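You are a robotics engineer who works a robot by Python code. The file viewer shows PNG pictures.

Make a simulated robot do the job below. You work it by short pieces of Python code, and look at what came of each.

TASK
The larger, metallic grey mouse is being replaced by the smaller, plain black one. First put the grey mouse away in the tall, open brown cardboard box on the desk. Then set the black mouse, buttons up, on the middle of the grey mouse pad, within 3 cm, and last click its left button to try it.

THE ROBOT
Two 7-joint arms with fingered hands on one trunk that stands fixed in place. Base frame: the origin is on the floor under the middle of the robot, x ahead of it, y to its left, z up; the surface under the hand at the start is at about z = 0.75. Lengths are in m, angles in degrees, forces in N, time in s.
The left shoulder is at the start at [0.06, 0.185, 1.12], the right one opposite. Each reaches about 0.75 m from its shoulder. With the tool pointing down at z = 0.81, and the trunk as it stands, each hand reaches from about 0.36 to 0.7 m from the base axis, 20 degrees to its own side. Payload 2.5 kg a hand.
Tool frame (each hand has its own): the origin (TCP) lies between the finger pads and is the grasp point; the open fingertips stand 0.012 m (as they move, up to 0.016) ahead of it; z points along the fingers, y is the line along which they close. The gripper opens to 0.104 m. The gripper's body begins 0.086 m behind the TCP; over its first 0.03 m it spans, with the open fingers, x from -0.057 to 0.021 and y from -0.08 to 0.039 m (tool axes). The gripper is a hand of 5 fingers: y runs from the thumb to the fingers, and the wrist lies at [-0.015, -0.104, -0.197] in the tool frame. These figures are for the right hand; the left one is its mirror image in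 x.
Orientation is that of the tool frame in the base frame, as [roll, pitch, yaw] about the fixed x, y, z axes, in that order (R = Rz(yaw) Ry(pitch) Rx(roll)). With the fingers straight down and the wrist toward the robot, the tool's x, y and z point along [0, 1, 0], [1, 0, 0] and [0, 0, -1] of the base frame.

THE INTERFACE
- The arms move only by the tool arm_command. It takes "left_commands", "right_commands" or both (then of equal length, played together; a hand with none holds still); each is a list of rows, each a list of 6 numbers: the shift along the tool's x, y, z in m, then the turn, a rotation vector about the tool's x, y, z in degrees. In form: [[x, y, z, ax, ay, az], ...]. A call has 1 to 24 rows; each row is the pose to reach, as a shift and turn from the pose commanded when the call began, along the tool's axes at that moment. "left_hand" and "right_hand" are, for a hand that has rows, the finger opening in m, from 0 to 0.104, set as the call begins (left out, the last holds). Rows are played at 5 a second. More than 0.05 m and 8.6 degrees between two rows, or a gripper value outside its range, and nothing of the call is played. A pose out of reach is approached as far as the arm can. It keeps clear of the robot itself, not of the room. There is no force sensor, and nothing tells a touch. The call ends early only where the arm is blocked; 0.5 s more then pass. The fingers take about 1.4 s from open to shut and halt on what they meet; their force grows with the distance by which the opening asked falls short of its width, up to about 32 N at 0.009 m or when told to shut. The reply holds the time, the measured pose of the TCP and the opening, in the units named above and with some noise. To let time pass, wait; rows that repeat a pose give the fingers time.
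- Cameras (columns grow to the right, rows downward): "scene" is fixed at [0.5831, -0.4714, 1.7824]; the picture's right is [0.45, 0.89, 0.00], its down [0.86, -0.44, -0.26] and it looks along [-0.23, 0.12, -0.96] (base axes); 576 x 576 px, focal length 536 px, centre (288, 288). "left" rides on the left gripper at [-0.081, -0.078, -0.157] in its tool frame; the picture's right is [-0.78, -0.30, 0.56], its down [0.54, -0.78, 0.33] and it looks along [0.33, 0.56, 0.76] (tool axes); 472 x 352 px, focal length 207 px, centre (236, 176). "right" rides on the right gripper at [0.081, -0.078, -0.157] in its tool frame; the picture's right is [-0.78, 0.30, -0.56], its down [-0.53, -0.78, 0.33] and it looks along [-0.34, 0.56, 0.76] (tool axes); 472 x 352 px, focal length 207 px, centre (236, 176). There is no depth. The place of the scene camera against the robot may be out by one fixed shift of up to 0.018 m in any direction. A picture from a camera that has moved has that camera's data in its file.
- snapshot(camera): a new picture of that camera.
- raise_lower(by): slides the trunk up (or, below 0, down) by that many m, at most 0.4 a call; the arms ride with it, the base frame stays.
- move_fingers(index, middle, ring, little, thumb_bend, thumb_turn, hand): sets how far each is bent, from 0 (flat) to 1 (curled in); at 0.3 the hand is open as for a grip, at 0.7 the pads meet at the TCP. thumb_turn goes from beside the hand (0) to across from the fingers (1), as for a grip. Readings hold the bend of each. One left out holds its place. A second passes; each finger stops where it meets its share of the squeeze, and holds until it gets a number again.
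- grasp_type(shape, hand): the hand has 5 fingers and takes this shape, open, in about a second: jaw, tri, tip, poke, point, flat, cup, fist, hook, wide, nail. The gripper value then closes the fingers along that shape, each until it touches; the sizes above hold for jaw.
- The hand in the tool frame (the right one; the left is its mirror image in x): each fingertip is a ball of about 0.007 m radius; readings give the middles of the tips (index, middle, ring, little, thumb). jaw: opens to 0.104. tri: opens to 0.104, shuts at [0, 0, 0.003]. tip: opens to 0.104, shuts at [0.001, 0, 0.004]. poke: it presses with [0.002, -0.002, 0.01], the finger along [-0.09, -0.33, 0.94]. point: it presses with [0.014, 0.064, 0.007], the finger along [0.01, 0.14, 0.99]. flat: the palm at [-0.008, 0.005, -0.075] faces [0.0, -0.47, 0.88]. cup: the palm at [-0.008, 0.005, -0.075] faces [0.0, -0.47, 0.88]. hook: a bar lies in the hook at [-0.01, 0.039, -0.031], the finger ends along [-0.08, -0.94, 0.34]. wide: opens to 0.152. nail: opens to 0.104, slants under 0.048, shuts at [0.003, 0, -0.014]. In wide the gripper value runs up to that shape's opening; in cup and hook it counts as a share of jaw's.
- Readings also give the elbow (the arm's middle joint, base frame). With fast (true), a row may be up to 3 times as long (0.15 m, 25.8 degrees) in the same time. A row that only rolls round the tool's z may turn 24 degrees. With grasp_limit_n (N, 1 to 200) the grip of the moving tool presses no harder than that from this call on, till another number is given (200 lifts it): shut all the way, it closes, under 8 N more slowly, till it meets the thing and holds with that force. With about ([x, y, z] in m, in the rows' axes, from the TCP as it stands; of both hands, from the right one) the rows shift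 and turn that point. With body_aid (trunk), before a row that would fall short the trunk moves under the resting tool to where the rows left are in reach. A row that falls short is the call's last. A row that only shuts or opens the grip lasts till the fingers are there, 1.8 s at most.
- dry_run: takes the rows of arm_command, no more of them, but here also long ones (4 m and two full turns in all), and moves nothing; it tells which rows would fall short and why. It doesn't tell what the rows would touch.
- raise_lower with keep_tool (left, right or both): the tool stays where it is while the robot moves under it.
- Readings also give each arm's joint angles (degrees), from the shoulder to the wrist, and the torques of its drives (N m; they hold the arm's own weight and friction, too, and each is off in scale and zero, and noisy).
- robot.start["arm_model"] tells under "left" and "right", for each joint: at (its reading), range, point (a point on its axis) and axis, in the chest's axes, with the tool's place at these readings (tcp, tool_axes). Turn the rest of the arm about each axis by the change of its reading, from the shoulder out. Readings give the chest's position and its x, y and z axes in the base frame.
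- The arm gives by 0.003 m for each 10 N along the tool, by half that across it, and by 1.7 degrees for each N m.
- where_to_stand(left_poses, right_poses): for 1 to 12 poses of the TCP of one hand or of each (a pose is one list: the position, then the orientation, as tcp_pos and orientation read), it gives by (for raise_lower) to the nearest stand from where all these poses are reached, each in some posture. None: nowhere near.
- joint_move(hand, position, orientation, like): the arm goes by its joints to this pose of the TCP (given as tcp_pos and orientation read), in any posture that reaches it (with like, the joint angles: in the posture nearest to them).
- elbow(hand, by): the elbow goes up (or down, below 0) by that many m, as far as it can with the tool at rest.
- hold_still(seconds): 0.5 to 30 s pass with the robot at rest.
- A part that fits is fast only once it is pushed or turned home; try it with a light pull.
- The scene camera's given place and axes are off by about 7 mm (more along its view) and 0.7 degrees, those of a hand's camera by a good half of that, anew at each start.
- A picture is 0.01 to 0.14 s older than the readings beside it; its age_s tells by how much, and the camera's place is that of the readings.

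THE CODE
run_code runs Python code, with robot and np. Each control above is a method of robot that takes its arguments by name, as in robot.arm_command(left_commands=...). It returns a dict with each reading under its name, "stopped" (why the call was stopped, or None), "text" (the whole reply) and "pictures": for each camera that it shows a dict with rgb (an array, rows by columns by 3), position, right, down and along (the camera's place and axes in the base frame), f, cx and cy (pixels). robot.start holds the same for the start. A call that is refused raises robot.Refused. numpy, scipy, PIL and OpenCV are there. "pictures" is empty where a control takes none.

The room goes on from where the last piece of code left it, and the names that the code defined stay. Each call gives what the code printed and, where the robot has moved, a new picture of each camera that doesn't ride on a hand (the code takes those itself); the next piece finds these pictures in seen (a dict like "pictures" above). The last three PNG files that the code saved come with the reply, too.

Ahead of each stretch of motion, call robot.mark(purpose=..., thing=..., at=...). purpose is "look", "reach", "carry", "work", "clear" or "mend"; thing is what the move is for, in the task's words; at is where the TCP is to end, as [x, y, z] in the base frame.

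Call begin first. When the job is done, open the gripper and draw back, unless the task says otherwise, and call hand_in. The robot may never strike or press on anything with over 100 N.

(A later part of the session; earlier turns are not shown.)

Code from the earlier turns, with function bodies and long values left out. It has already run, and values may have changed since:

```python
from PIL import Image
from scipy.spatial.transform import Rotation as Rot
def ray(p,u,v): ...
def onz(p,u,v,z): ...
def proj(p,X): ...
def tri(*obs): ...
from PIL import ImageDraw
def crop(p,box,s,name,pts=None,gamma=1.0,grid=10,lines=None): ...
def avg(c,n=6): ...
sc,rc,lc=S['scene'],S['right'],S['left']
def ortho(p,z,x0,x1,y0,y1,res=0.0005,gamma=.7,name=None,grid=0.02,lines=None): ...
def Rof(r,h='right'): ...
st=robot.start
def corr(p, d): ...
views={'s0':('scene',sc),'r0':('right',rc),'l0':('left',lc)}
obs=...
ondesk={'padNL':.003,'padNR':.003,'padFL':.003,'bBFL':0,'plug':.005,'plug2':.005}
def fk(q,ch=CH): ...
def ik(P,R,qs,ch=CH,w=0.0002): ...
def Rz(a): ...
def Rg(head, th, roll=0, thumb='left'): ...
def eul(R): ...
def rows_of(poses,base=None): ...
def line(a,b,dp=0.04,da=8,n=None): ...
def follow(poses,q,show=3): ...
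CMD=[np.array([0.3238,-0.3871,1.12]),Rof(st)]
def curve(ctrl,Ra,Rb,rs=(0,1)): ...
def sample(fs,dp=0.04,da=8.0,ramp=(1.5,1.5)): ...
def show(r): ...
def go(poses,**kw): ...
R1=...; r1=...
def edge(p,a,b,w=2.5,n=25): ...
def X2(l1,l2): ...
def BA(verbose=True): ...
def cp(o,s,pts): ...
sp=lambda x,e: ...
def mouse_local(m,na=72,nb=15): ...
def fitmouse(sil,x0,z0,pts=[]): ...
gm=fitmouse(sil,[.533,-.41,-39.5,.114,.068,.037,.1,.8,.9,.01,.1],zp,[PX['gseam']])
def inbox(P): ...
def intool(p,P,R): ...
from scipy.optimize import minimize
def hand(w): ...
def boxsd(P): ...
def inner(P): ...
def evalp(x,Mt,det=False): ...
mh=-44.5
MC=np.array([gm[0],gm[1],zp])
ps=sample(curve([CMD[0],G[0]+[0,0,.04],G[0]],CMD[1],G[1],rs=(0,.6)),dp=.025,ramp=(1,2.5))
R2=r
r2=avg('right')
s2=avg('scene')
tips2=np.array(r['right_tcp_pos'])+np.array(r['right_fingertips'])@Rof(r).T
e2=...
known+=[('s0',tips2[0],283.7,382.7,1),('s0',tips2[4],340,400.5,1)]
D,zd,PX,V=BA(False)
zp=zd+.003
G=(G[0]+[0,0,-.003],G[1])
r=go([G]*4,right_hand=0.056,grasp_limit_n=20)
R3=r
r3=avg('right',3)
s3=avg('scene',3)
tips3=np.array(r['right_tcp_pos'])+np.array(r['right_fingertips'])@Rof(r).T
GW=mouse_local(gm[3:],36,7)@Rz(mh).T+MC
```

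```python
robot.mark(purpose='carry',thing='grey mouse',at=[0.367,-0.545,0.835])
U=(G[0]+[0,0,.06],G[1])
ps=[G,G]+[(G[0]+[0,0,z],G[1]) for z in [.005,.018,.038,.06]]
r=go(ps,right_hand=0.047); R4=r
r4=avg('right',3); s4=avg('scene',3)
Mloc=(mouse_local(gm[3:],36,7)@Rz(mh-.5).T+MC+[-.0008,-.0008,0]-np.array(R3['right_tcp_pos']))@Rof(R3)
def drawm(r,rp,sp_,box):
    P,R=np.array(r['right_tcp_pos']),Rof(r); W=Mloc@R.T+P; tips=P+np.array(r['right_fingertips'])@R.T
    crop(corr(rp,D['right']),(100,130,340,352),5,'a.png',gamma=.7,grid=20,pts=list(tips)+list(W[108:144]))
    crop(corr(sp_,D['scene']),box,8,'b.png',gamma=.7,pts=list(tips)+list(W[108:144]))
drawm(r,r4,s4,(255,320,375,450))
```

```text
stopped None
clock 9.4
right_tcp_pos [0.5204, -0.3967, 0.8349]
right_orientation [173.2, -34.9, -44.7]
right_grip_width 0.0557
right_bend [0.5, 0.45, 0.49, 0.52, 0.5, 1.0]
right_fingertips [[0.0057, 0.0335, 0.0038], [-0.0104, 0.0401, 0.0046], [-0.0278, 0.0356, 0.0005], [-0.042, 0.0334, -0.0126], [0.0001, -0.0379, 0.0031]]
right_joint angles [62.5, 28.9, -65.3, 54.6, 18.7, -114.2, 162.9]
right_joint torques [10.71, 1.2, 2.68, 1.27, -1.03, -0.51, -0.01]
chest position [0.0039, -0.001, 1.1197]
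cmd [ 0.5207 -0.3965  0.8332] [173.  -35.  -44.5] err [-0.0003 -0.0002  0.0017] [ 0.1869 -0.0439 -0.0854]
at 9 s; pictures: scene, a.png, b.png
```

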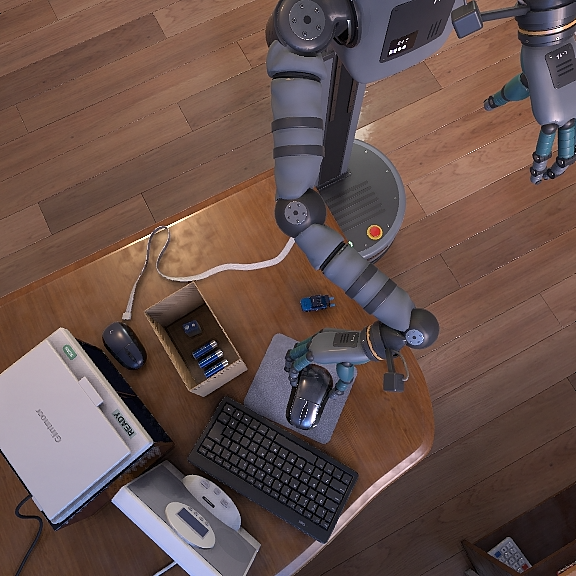

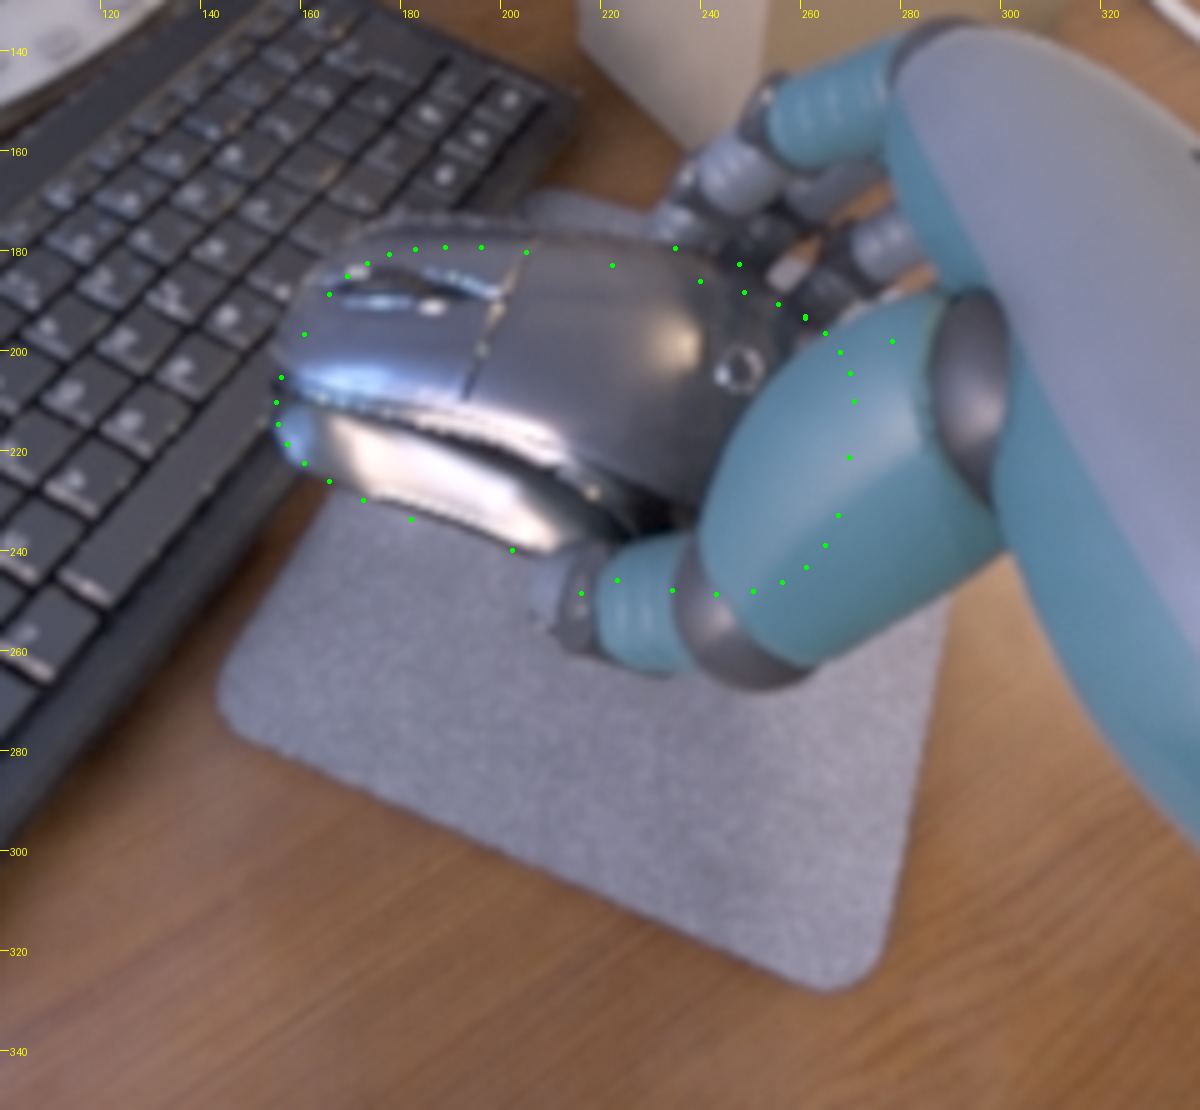

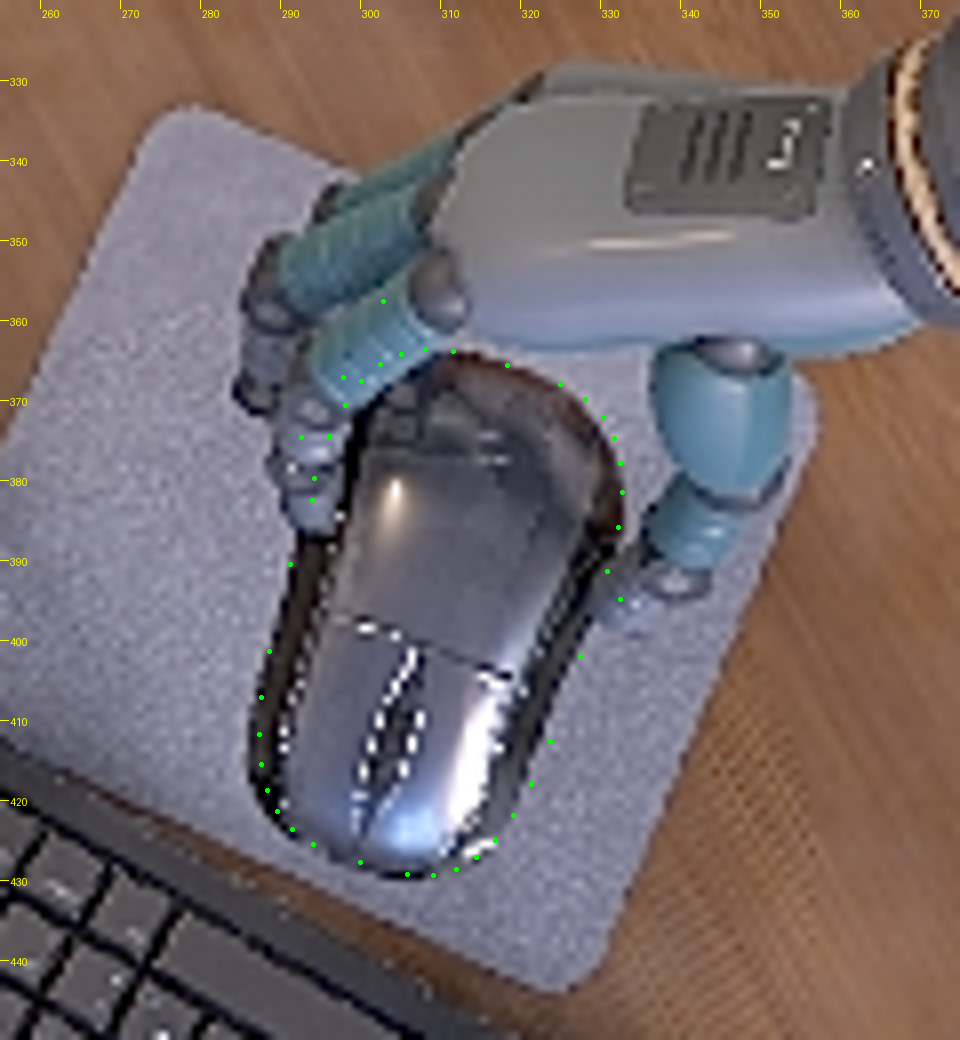

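```python
cn=np.array([PX[k] for k in ['bTFL','bTFR','bTNR','bTNL']]); BC=cn.mean(0); u=(cn[0]+cn[1]-cn[2]-cn[3])/2; bh=np.degrees(np.arctan2(u[1],u[0])); print(BC,bh,zd)
gm[5]=.037
Rm=Rof(R3).T@Rz(mh-1.3); Pm=Rof(R3).T@(MC+[-.001,-.001,0]-np.array(R3['right_tcp_pos']))
Mt=mouse_local(gm[3:],36,11)@Rm.T+Pm; Mloc=mouse_local(gm[3:],36,7)@Rm.T+Pm
def cost(x):
    R,P,hc,hw,mc,nine,M=evalp(x,Mt,True); hd=R@Rm@[1,0,0]
    return -1000*min(hc,mc,nine-.008)+60*max(0,hd[0]-.0)**2*10
res=[]
for x0 in [[11,-3,3,18,-11],[10,-3,6,20,-14],[10,-2,8,17,-8]]:
    s=minimize(cost,x0,method='Nelder-Mead',options=dict(initial_simplex=np.array(x0)+np.r_[np.zeros((1,5)),np.eye(5)*3],maxiter=2000)); res.append(s)
    R,P,hc,hw,mc,nine,M=evalp(s.x,Mt,True); hd=R@Rm@[1,0,0]
    print(s.x,'P',P,'hand',hc,hw,'mouse',mc,'9V',nine,'head',hd,'up',R@Rm@[0,0,1],'lowest',M[M[:,2].argmin()],M.min(0),M.max(0))
```

```text
[ 0.355  -0.5429  0.9012] 4.707186478444637 0.7508581032846282
[ 10.987   -6.743    9.2694  19.0835 -15.0953] P [ 0.011  -0.0067  0.084 ] hand 0.005090470129391365 [-0.01    0.0565 -0.008   0.008 ] mouse 0.005090468067499951 9V 0.013090465743964502 head [ 0.005   0.5994 -0.8004] up [-0.2466  0.7765  0.5799] lowest [0.0052 0.0259 0.0165] [-0.0203 -0.0414  0.0165] [0.0475 0.0414 0.1157]
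[ 11.471   -6.7271   9.8159  19.2525 -15.7295] P [ 0.0115 -0.0067  0.0841] hand 0.0049623934666472875 [ 0.0119  0.031  -0.0721  0.0106] mouse 0.0049623934665300184 9V 0.01369625450673268 head [ 0.0058  0.5985 -0.8011] up [-0.2631  0.7738  0.5762] lowest [0.006  0.0258 0.0165] [-0.0197 -0.0415  0.0165] [0.048  0.0415 0.1159]
[ 11.543   -6.6936  11.8318  19.1506 -14.6253] P [ 0.0115 -0.0067  0.0841] hand 0.004660633813137589 [ 0.0119  0.031  -0.0721  0.0106] mouse 0.004674475843162738 9V 0.012660719306728912 head [-0.026   0.5969 -0.8019] up [-0.2748  0.767   0.5799] lowest [0.0039 0.0255 0.0165] [-0.0195 -0.0418  0.0165] [0.0481 0.0418 0.1157]
at 9 s; pictures: none, as the robot has not moved
```

```python
xb=np.array([10.5,-5.5,6,18.5,-12])
R,P,hc,hw,mc,nine,M=evalp(xb,Mt,True); print(P,hc,hw,mc,nine,R@Rm@[1,0,0],R@Rm@[0,0,1])
B=(Rz(bh)@(P+[0,0,.001])+[BC[0],BC[1],zd],Rz(bh)@R); print(B[0],eul(B[1]))
BH=(B[0]+[0,0,.148],B[1])
def clr(poses,w=.066,load=None):
    out=[]
    for P,R in poses:
        Hd=hand(w); Hp=inbox(Hd[:,:3]@R.T+P); c=(boxsd(Hp)-Hd[:,3]).min()
        out.append((round(float(c),3),round(float(boxsd(inbox(load@R.T+P)).min()),3) if load is not None else None))
    return out
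ps=sample(curve([CMD[0],[0.50,-0.39,0.99],[0.40,-0.50,1.04],BH[0]],CMD[1],BH[1]),da=8.0,ramp=(1.5,2))
print(len(ps),clr(ps,load=Mt)); d=robot.dry_run(right_commands=rows_of(ps)); print(d['text'])
if 'every row is in reach' in d['text'] and min(c[1] for c in clr(ps,load=Mt))>.012:
    robot.mark(purpose='carry',thing='grey mouse',at=B[0].tolist())
    r=go(ps); R5=r
    r5=avg('right'); s5=avg('scene')
    P,R=np.array(r['right_tcp_pos']),Rof(r); W=Mloc@R.T+P; tips=P+np.array(r['right_fingertips'])@R.T
    crop(corr(r5,D['right']),(0,0,472,352),3,'a.png',gamma=.7,grid=20,pts=list(tips)+list(W[108:144])+list(PX.values()))
    crop(corr(s5,D['scene']),(120,250,290,420),6,'b.png',gamma=.7,pts=list(tips)+list(W[108:144]))
```

```text
[ 0.0105 -0.0055  0.0836] 0.00404948163251289 [-0.01    0.0565 -0.008   0.008 ] 0.004469602757160671 0.01245810797123998 [ 0.0081  0.6016 -0.7988] [-0.1577  0.7896  0.593 ]
[ 0.3659 -0.5475  0.8355] [168.      18.5    100.7072]
20 [(0.071, 0.093), (0.065, 0.088), (0.06, 0.081), (0.054, 0.073), (0.054, 0.067), (0.057, 0.066), (0.066, 0.068), (0.076, 0.072), (0.088, 0.077), (0.084, 0.076), (0.081, 0.073), (0.079, 0.066), (0.078, 0.059), (0.077, 0.053), (0.077, 0.047), (0.078, 0.04), (0.08, 0.034), (0.082, 0.027), (0.075, 0.024), (0.071, 0.022)]
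every row is in reach
right fingertips at the last pose, as now bent (base frame): [[0.397, -0.534, 0.985], [0.407, -0.548, 0.991], [0.404, -0.564, 1.0], [0.401, -0.574, 1.015], [0.33, -0.556, 0.973]]
stopped None
clock 13.9
right_tcp_pos [0.3659, -0.5458, 0.9856]
right_orientation [167.7, 18.2, 100.6]
right_grip_width 0.0559
right_bend [0.5, 0.45, 0.49, 0.52, 0.5, 0.99]
right_fingertips [[0.0057, 0.0335, 0.0038], [-0.0104, 0.0401, 0.0046], [-0.0278, 0.0356, 0.0005], [-0.042, 0.0334, -0.0126], [0.002, -0.0384, 0.0034]]
right_joint angles [93.1, 111.9, -84.4, 96.0, 101.7, -47.9, -38.8]
right_joint torques [2.18, -0.04, 5.97, -0.03, 0.31, 1.12, -0.05]
chest position [0.0029, -0.0025, 1.1185]
cmd [ 0.3659 -0.5475  0.9835] [168.      18.5    100.7072] err [-0.      0.0017  0.0021] [ 0.3475 -0.2244 -0.0127]
at 14 s; pictures: scene, a.png, b.png
```

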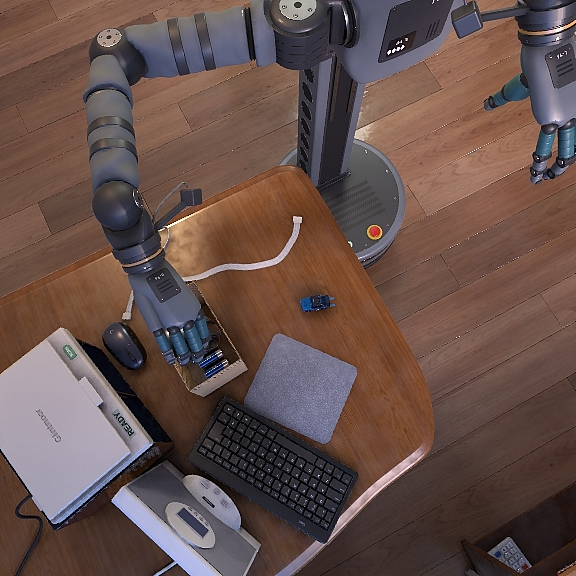

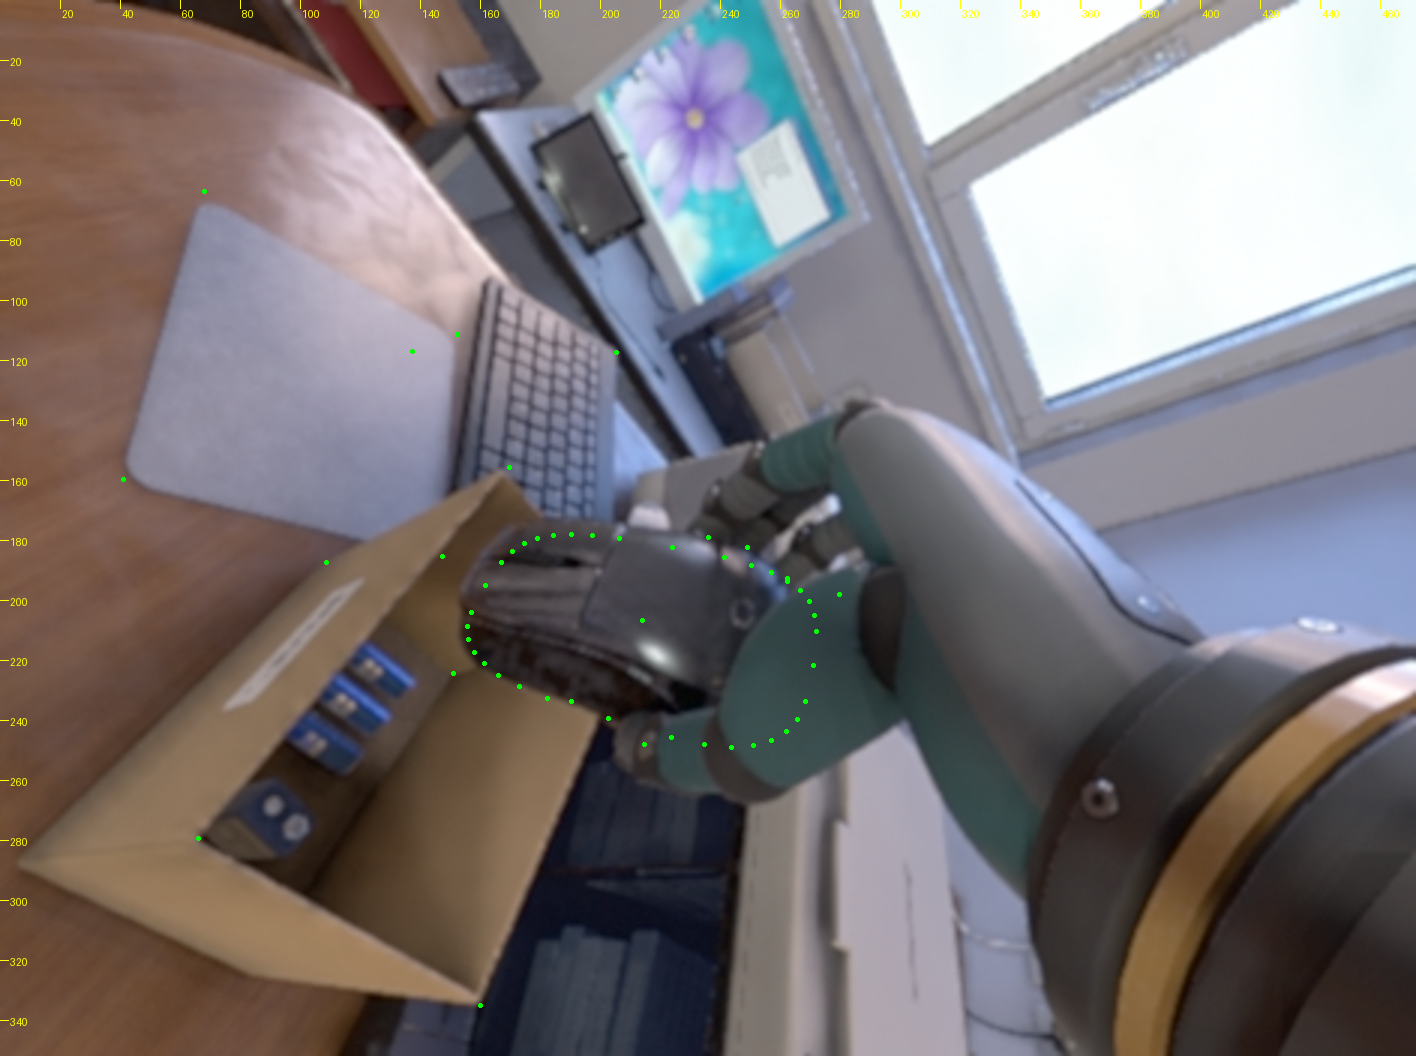

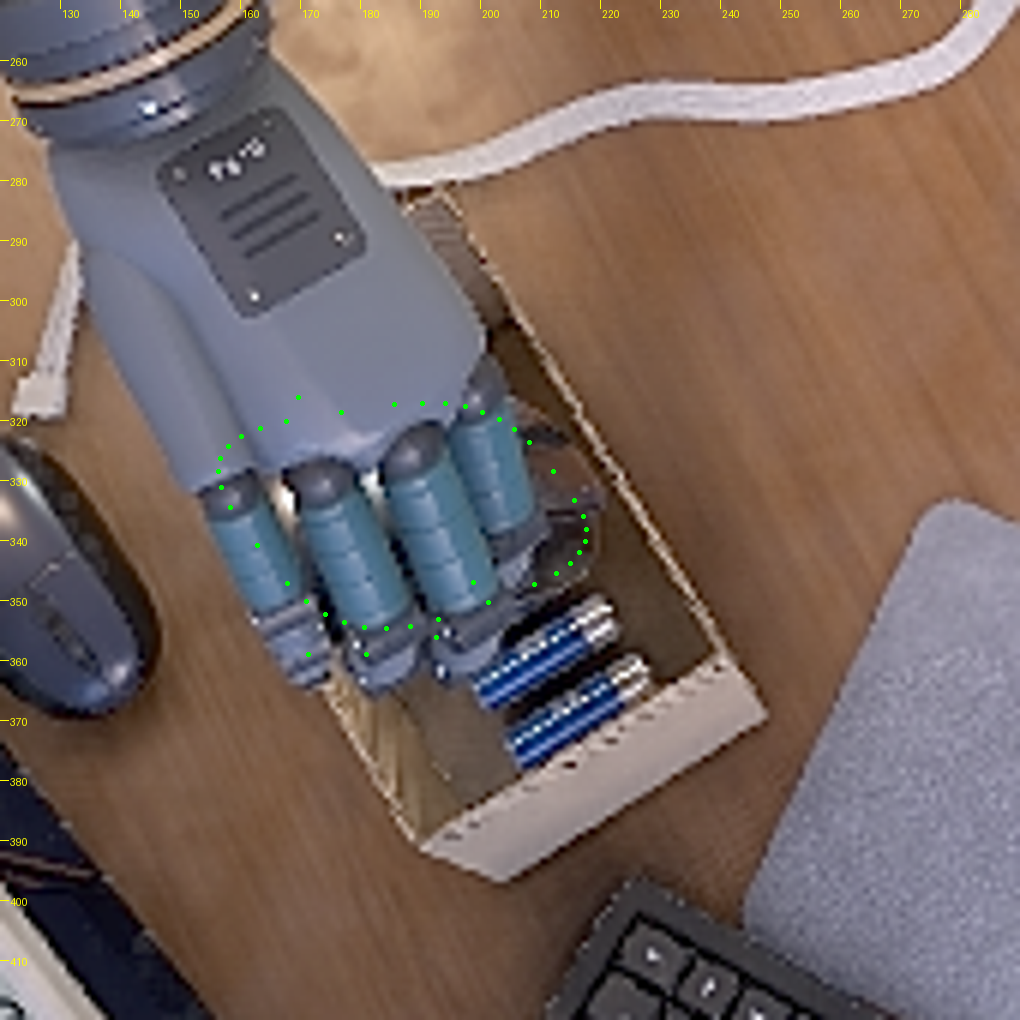

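```python
views['r5']=('right',r5)
crop(r5,(0,140,240,352),5,'a.png',gamma=.7)
CAMT=np.array([.081,-.078,-.157])
def tool_from_cam(p):
    return None
# tool pose from the camera's given pose
A_t=Rof(st).T@np.stack([rc['right'],rc['down'],rc['along']],1); c_t=Rof(st).T@(rc['position']-np.array(st['right_tcp_pos']))
print(A_t,c_t)
def toolpose(p):
    R=Rot.from_matrix(np.stack([p['right'],p['down'],p['along']],1)@A_t.T).as_matrix(); return p['position']-R@c_t,R
for p,r in [(r1,R1),(r2,R2),(r3,R3),(r4,R4),(r5,R5)]:
    P,R=toolpose(p); print(P,eul(R),r['right_tcp_pos'],r['right_orientation'])
```

```text
[[-0.7768 -0.5344 -0.3333]
 [ 0.2949 -0.7762  0.5572]
 [-0.5564  0.3345  0.7606]] [ 0.0808 -0.0772 -0.1582]
[ 0.5203 -0.3973  0.875 ] [-179.5205  -34.8797  -38.9236] [0.5205, -0.3977, 0.8772] [-179.6, -35.0, -39.1]
[ 0.5222 -0.3953  0.7751] [173.0892 -34.9407 -44.1895] [0.5214, -0.3963, 0.7769] [173.0, -34.9, -44.3]
[ 0.5211 -0.396   0.7724] [173.0397 -34.6415 -44.6882] [0.5203, -0.3961, 0.7735] [173.2, -34.9, -44.7]
[ 0.5217 -0.3964  0.8338] [173.1989 -34.777  -44.7866] [0.5204, -0.3967, 0.8349] [173.2, -34.9, -44.7]
[ 0.3658 -0.5471  0.9825] [167.9915  18.3394 100.6398] [0.3659, -0.5458, 0.9856] [167.7, 18.2, 100.6]
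at 14 s; pictures: a.png
```

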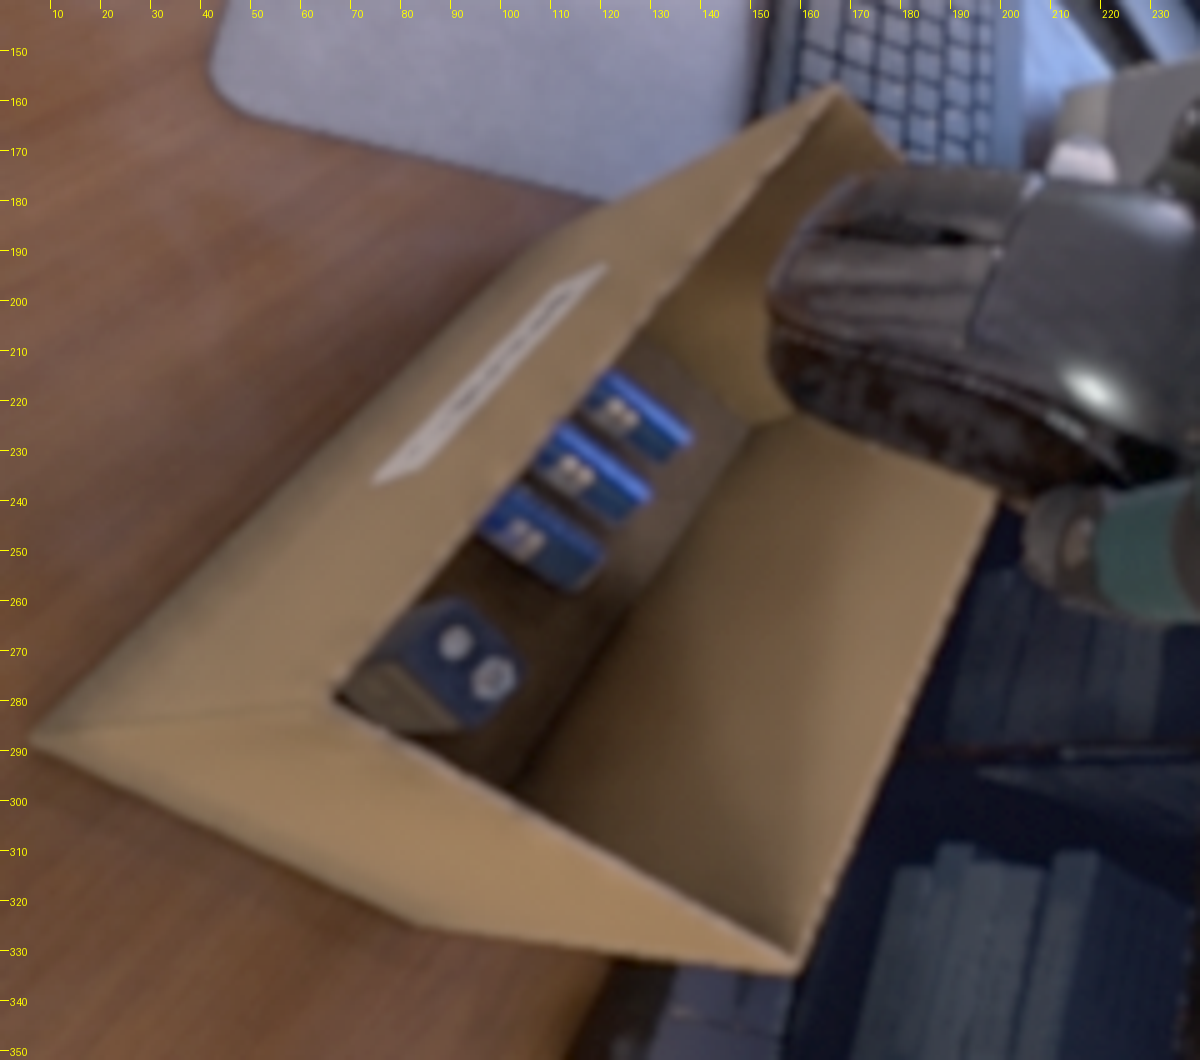

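```python
c_t=np.array([.081,-.078,-.157])
obs['bTFL'].append(('r5',167,156.3)); obs['bTNR'].append(('r5',159.8,335.3)); obs['bTNL'].append(('r5',64.3,280.3))
obs['bBNL']=[('r5',5,287.7),('r0',177.7,284.3)]; ondesk['bBNL']=0
obs['v9s']=[('r5',91,268.5),('s0',193.3,324.8)]; obs['v9l']=[('r5',98.6,275.5),('s0',186.6,327.2)]
e5=dict(N=edge(r5,(44,143),(63,78)),L=edge(r5,(78,69),(120,93)),R=edge(r5,(55,164),(112,178)))
obs['padNL'].append(('r5',)+X2(e5['N'],e5['L'])); obs['padNR'].append(('r5',)+X2(e5['N'],e5['R']))
D,zd,PX,V=BA(False); print(D,zd,{k:PX[k] for k in ['bTFL','bTFR','bTNL','bTNR','bBNL','bBFL','bBFR','v9s','v9l','padNL','padFR']})
print([(n,np.round(proj(V['r5'],PX[n])-o[1:],1)) for n in obs for o in obs[n] if o[0]=='r5'])
cn=np.array([PX[k] for k in ['bTFL','bTFR','bTNR','bTNL']]); BC=cn.mean(0); u=(cn[0]+cn[1]-cn[2]-cn[3])/2; bh=np.degrees(np.arctan2(u[1],u[0])); print(BC,bh,inbox(cn))
print('TCP in box',inbox(B[0]),'v9',inbox(PX['v9s']),inbox(PX['v9l']))
print('inner corner floor',inbox(tri((V['r5'],150,225.3),(V['s0'],200,392))[0]),inbox(onz(V['r5'],150,225.3,zd+.003)))
for a,b in [(135,229.5),(126.5,241.5),(117.5,254.5)]: print('AA end',inbox(onz(V['r5'],a,b,zd+.010)))
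# overlay of the hand model in the scene picture
P,R=toolpose(r5); Hd=hand(.062)
im=crop(corr(s5,D['scene']),(120,250,260,400),7,None,gamma=.7); d=ImageDraw.Draw(im); pc=corr(s5,D['scene'])
for h in Hd[:112]:
    X=R@h[:3]+P; uv=(proj(pc,X)-[120,250])*7; rr=h[3]*pc['f']/((X-pc['position'])@pc['along'])*7
    d.ellipse([uv[0]-rr,uv[1]-rr,uv[0]+rr,uv[1]+rr],outline='red')
im.save('a.png')
```

```text
{'scene': array([-0.0031, -0.0145, -0.0037, -0.0046, -0.0005,  0.0136]), 'right': array([ 0.0033,  0.001 , -0.0061, -0.0113, -0.0006,  0.0059]), 'left': array([-0.0004,  0.0014,  0.0004, -0.0026,  0.0013,  0.0067])} 0.7501575407156842 {'bTFL': array([ 0.4294, -0.4869,  0.9007]), 'bTFR': array([ 0.4376, -0.5856,  0.9009]), 'bTNL': array([ 0.2724, -0.4999,  0.901 ]), 'bTNR': array([ 0.2791, -0.5988,  0.8995]), 'bBNL': array([ 0.2709, -0.4995,  0.7502]), 'bBFL': array([ 0.4294, -0.4869,  0.7505]), 'bBFR': array([ 0.4376, -0.5846,  0.7497]), 'v9s': array([ 0.315 , -0.5392,  0.8026]), 'v9l': array([ 0.3138, -0.5517,  0.8034]), 'padNL': array([ 0.5284, -0.2963,  0.7528]), 'padFR': array([ 0.4856, -0.5285,  0.7529])}
[('padNL', array([ 0.2, -0.3])), ('padNR', array([-0. , -0.2])), ('bTFL', array([ 1.3, -0. ])), ('bTNR', array([-0.3, -0. ])), ('bTNL', array([-0.1, -0.1])), ('bBNL', array([-0. ,  0.2])), ('v9s', array([0.1, 0.1])), ('v9l', array([0.1, 0.2]))]
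[ 0.3546 -0.5428  0.9005] 4.743982038521915 [[ 0.0791  0.0495  0.1505]
 [ 0.0792 -0.0495  0.1508]
 [-0.0799 -0.0496  0.1494]
 [-0.0784  0.0496  0.1508]]
TCP in box [ 0.0109 -0.0056  0.0853] v9 [-0.0392  0.0069  0.0524] [-0.0415 -0.0055  0.0532]
inner corner floor [ 0.0701 -0.0462  0.0107] [ 0.0755 -0.0465  0.003 ]
AA end [ 0.0492 -0.0253  0.01  ]
AA end [ 0.0261 -0.0254  0.01  ]
AA end [ 0.0038 -0.0258  0.01  ]
at 14 s; pictures: a.png
```

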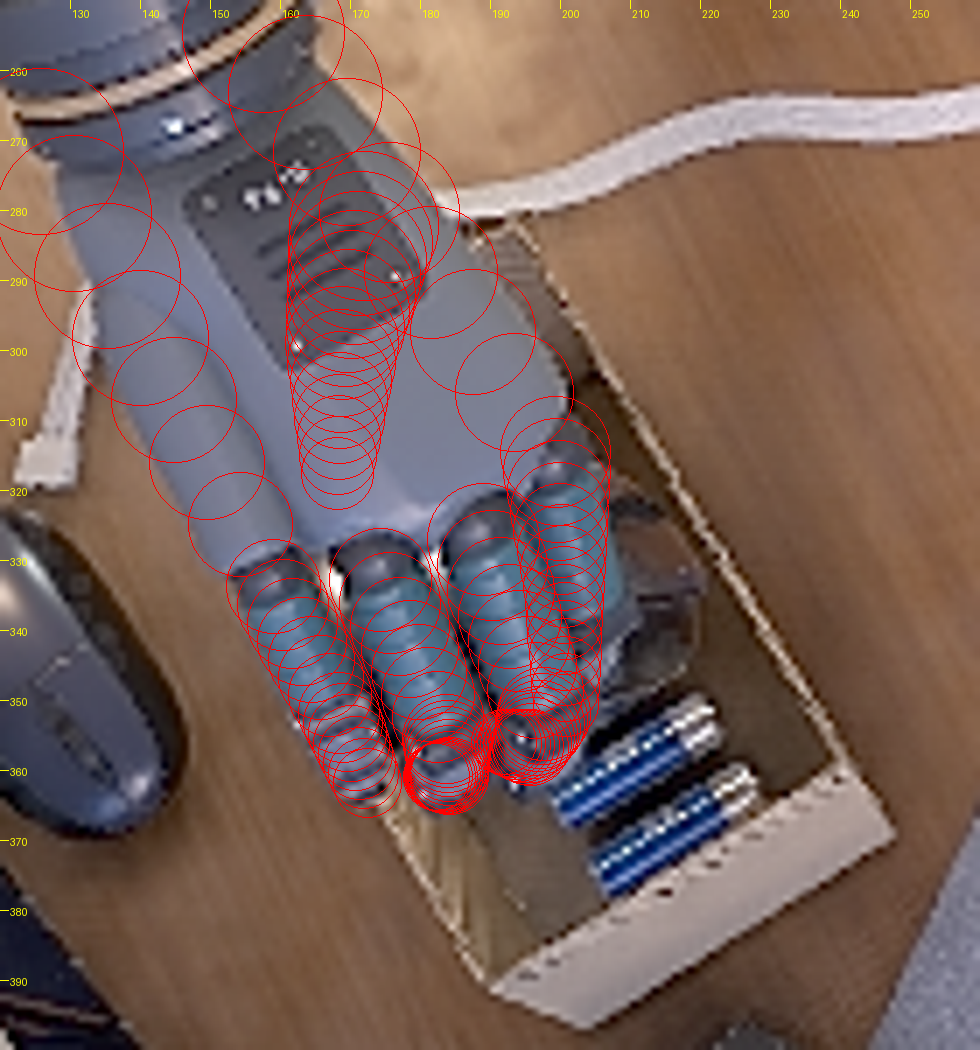

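```python
B=(B[0]+Rz(bh)@[-.0015,0,-.001],B[1])
robot.mark(purpose='carry',thing='grey mouse',at=B[0].tolist())
B1=(B[0]+[0,0,.028],B[1])
ps=sample(curve([CMD[0],B[0]+[0,0,.12],B1[0]],B[1],B[1]),dp=.02,ramp=(1,1.5))
r=go(ps); R6=r
r6=avg('right',3); s6=avg('scene',3)
print(inbox(toolpose(r6)[0]))
P,R=toolpose(r6); W=Mloc@R.T+P; tips=P+np.array(r['right_fingertips'])@R.T
rim=[PX[k] for k in ['bTFL','bTFR','bTNR','bTNL','bTFL']]
crop(corr(r6,D['right']),(0,0,472,352),3,'a.png',gamma=.6,grid=20,pts=list(tips)+list(W[108:144])+rim)
crop(corr(s6,D['scene']),(120,250,270,410),7,'b.png',gamma=.7,pts=rim)
```

```text
stopped None
clock 15.7
right_tcp_pos [0.3636, -0.5481, 0.8621]
right_orientation [167.7, 18.3, 100.5]
right_grip_width 0.0558
right_bend [0.5, 0.45, 0.49, 0.52, 0.49, 1.0]
right_fingertips [[0.0057, 0.0335, 0.0038], [-0.0104, 0.0401, 0.0046], [-0.028, 0.0353, 0.0003], [-0.042, 0.0334, -0.0126], [0.0015, -0.038, 0.003]]
right_joint angles [96.0, 110.5, -111.9, 93.4, 109.1, -24.3, -51.3]
right_joint torques [2.28, -1.5, 6.21, 0.22, 0.24, 1.04, 0.01]
chest position [0.0028, -0.0025, 1.1189]
cmd [ 0.3644 -0.5476  0.8625] [168.      18.5    100.7072] err [-0.0008 -0.0005 -0.0004] [ 0.249  -0.243  -0.1125]
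[ 0.0094 -0.0047  0.1123]
at 16 s; pictures: scene, a.png, b.png
```

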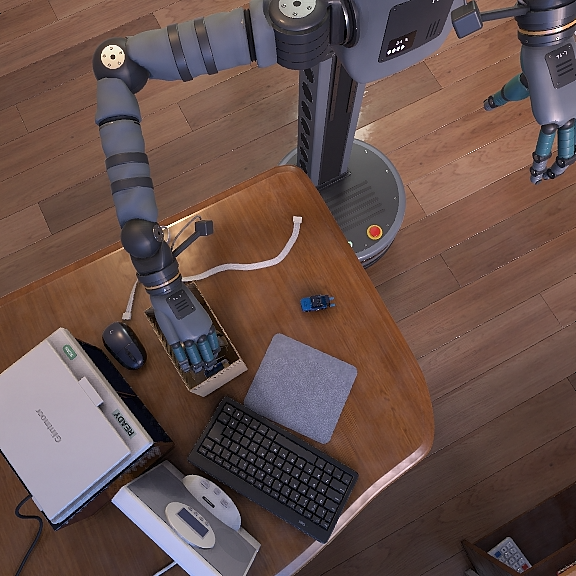

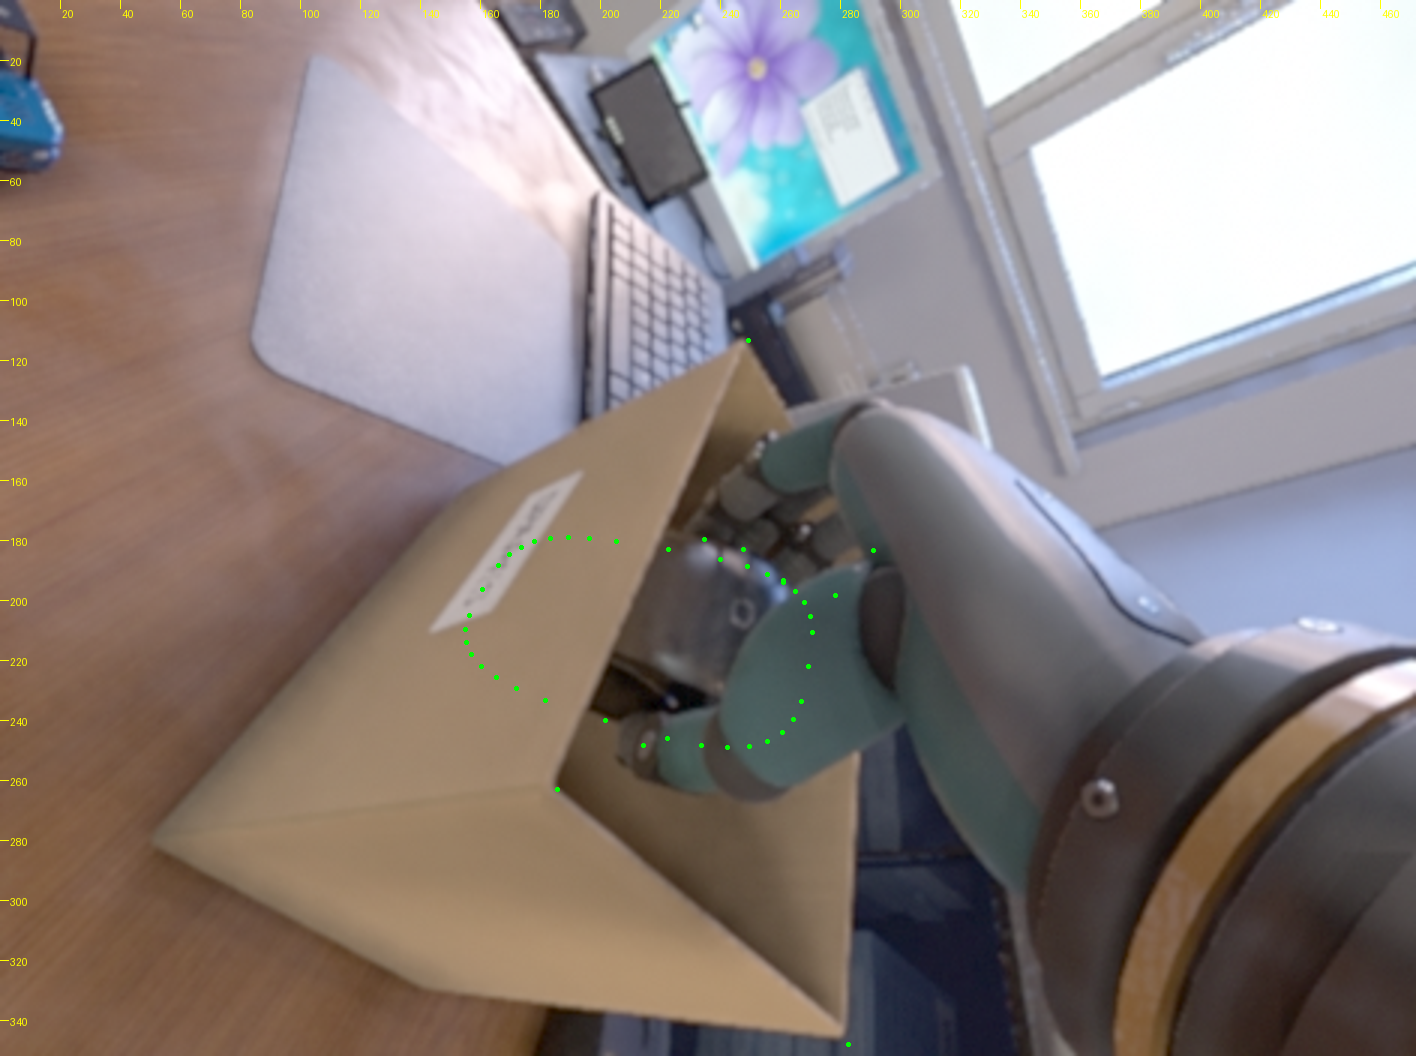

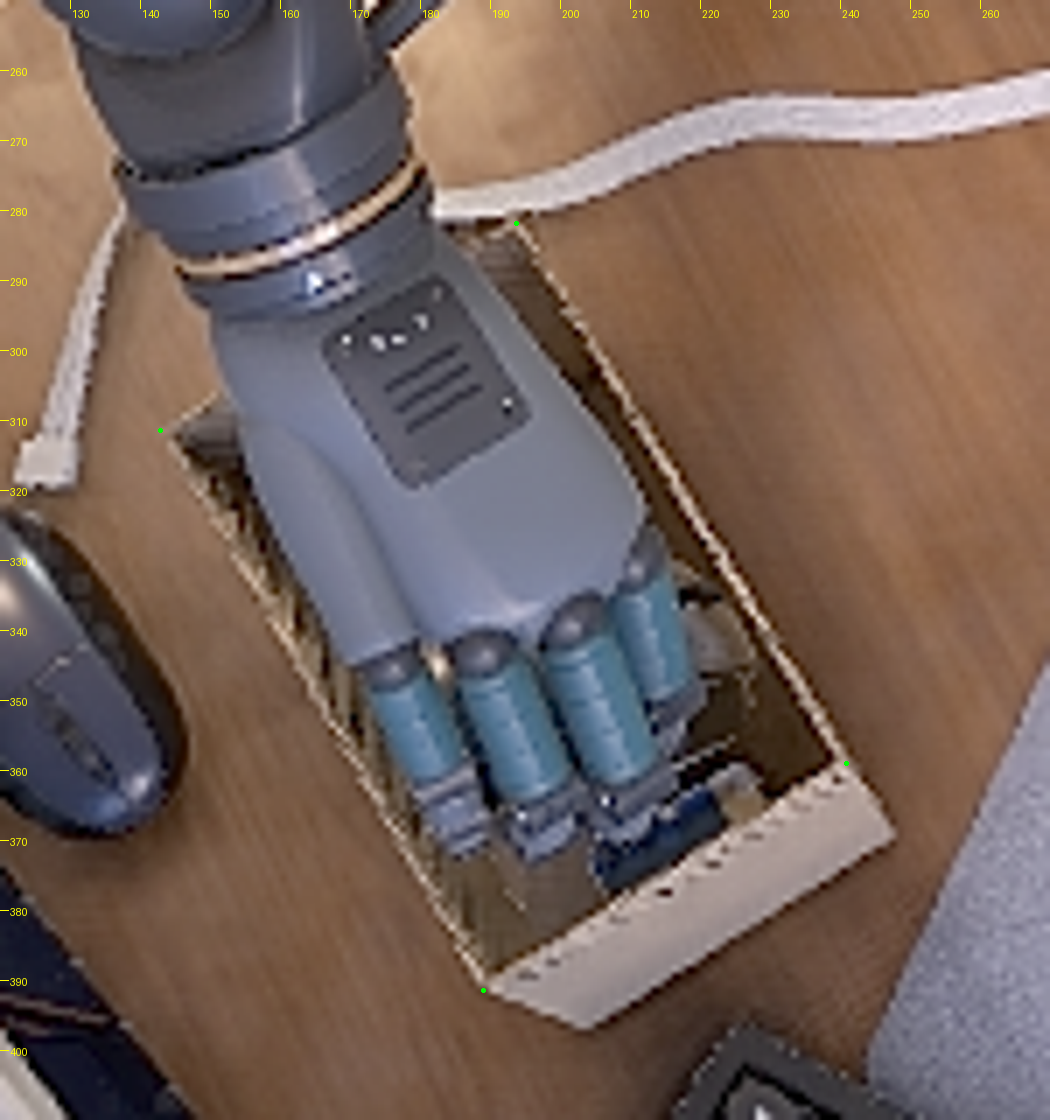

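```python
ps=[(B[0]+[0,0,z],B[1]) for z in [.019,.010,.004,.001,0]]
r=go(ps); R7=r
r7=avg('right',2)
print(inbox(toolpose(r7)[0]))
ok=r['stopped'] is None and abs(r['right_tcp_pos'][2]-B[0][2])<.004
if ok:
    robot.mark(purpose='clear',thing='grey mouse',at=B[0].tolist())
    r=go([B]*2,right_hand=0.078)
r8=avg('right',3); s8=avg('scene',3)
W=Image.new('RGB',(1400,880))
W.paste(crop(r7,(170,110,310,286),5,None,gamma=.55),(0,0)); W.paste(crop(r8,(170,110,310,286),5,None,gamma=.55),(700,0)); W.save('a.png')
crop(corr(s8,D['scene']),(120,250,270,410),7,'b.png',gamma=.6,pts=rim)
```

```text
stopped None
clock 17.1
right_tcp_pos [0.3635, -0.546, 0.8349]
right_orientation [167.7, 18.2, 100.5]
right_grip_width 0.056
right_bend [0.5, 0.45, 0.49, 0.52, 0.49, 1.0]
right_fingertips [[0.0057, 0.0335, 0.0038], [-0.0104, 0.0401, 0.0046], [-0.028, 0.0353, 0.0003], [-0.042, 0.0334, -0.0126], [0.0001, -0.0383, 0.0034]]
right_joint angles [98.9, 108.9, -120.0, 91.3, 114.3, -19.5, -57.4]
right_joint torques [2.79, -1.17, 5.76, 0.02, 0.29, 0.91, -0.06]
chest position [0.0029, -0.0024, 1.1189]
cmd [ 0.3644 -0.5476  0.8345] [168.      18.5    100.7072] err [-0.0009  0.0016  0.0004] [ 0.3473 -0.2247 -0.1127]
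[ 0.0093 -0.0045  0.0852]
stopped None
clock 18.4
right_tcp_pos [0.3632, -0.5463, 0.8351]
right_orientation [167.7, 18.2, 100.5]
right_grip_width 0.0799
right_bend [0.4, 0.39, 0.4, 0.41, 0.39, 0.99]
right_fingertips [[0.0058, 0.0466, 0.0041], [-0.0108, 0.0473, 0.0046], [-0.0277, 0.0463, 0.0002], [-0.0418, 0.0455, -0.0147], [0.0001, -0.0471, 0.0033]]
right_joint angles [98.9, 108.9, -119.9, 91.2, 114.3, -19.5, -57.4]
right_joint torques [2.05, -1.73, 5.61, 0.28, 0.18, 0.81, -0.01]
chest position [0.0027, -0.0023, 1.1189]
cmd [ 0.3644 -0.5476  0.8345] [168.      18.5    100.7072] err [-0.0012  0.0013  0.0006] [ 0.3473 -0.2247 -0.1127]
at 18 s; pictures: scene, a.png, b.png
```

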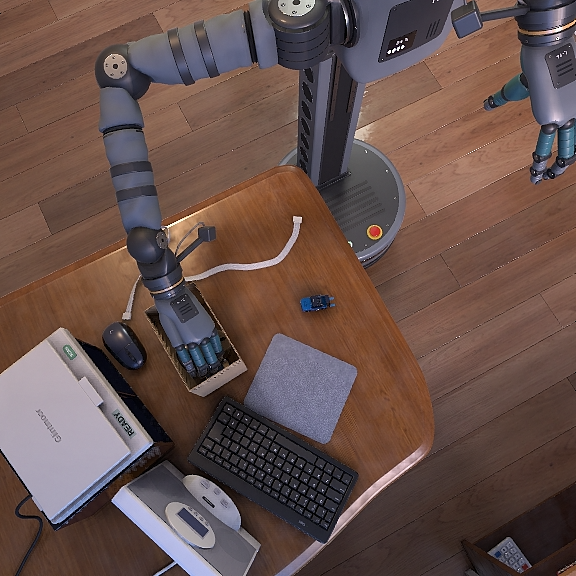

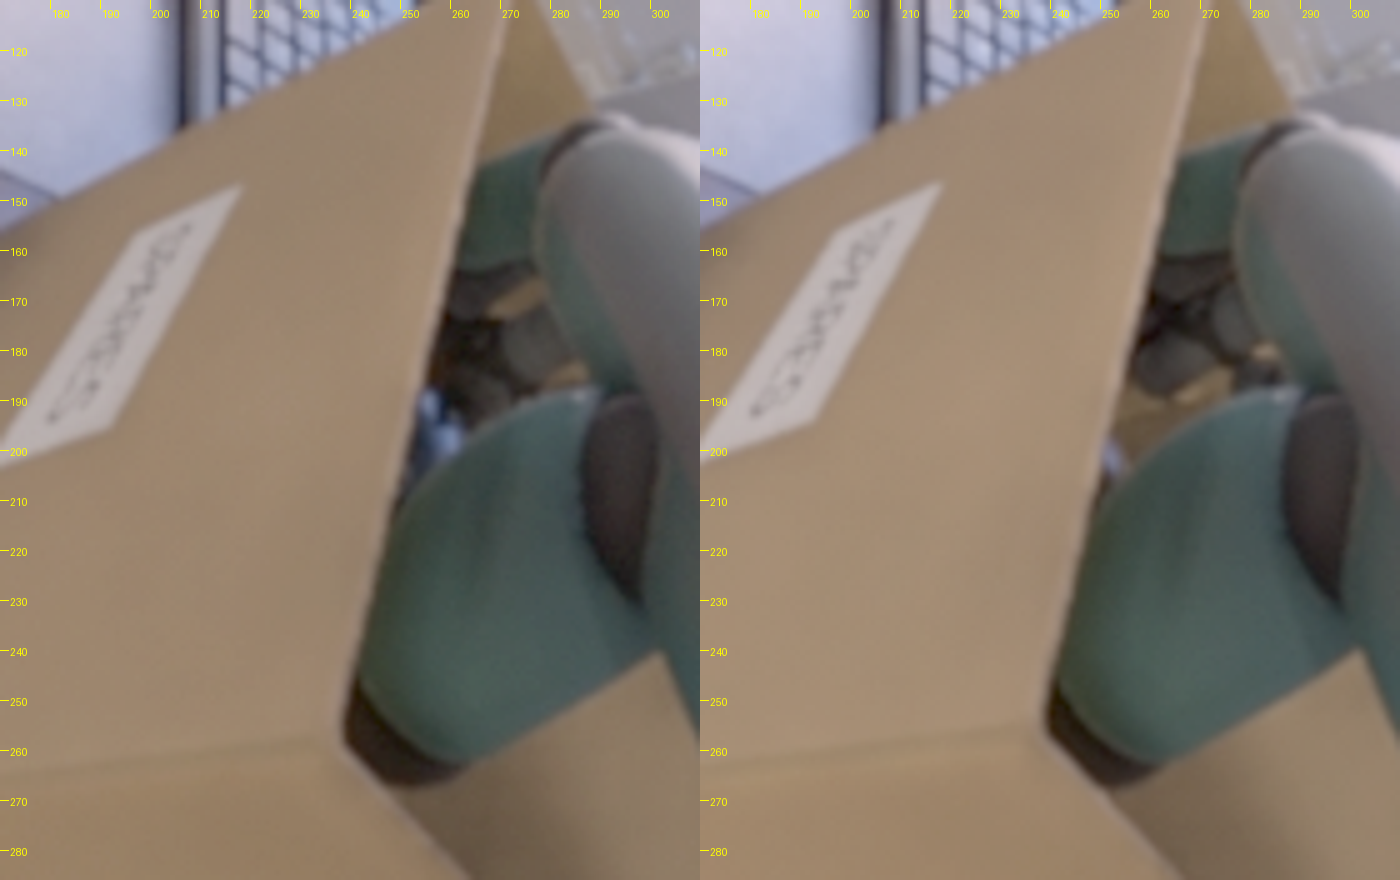

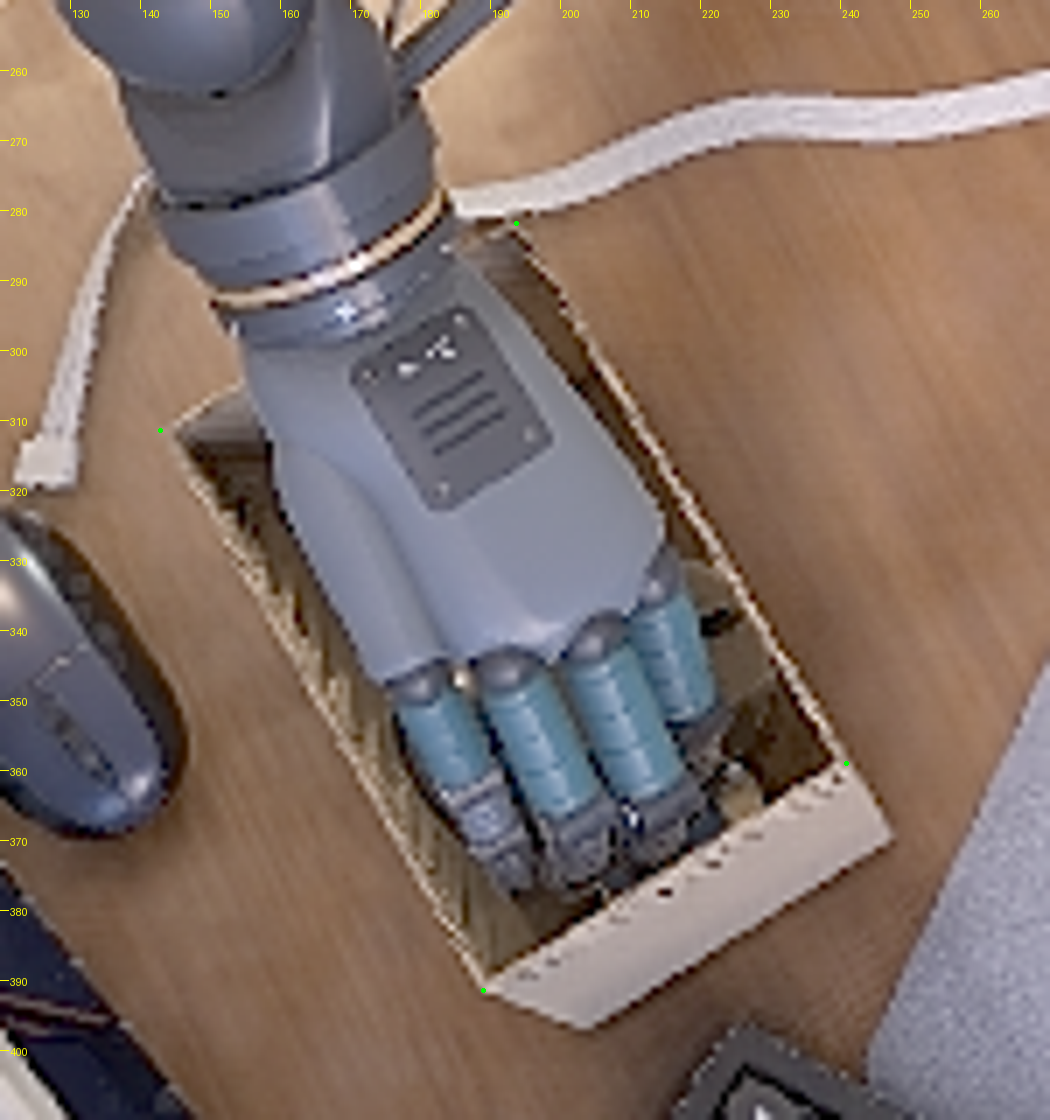

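```python
s0=V['s0']
ortho(s0,zd+.012,0.19,0.36,-0.76,-0.58,res=0.00018,grid=.01,name='a.png',gamma=.55)
W=Image.new('RGB',(1400,900))
W.paste(crop(V['r1'],(160,0,310,125),5,None,gamma=.5),(0,0)); W.paste(crop(V['s0'],(50,315,180,455),5,None,gamma=.45),(750,0)); W.save('b.png')
crop(V['r0'],(215,285,315,345),12,'c.png',gamma=.5,grid=5)
```

```text
at 18 s; pictures: a.png, b.png, c.png
```

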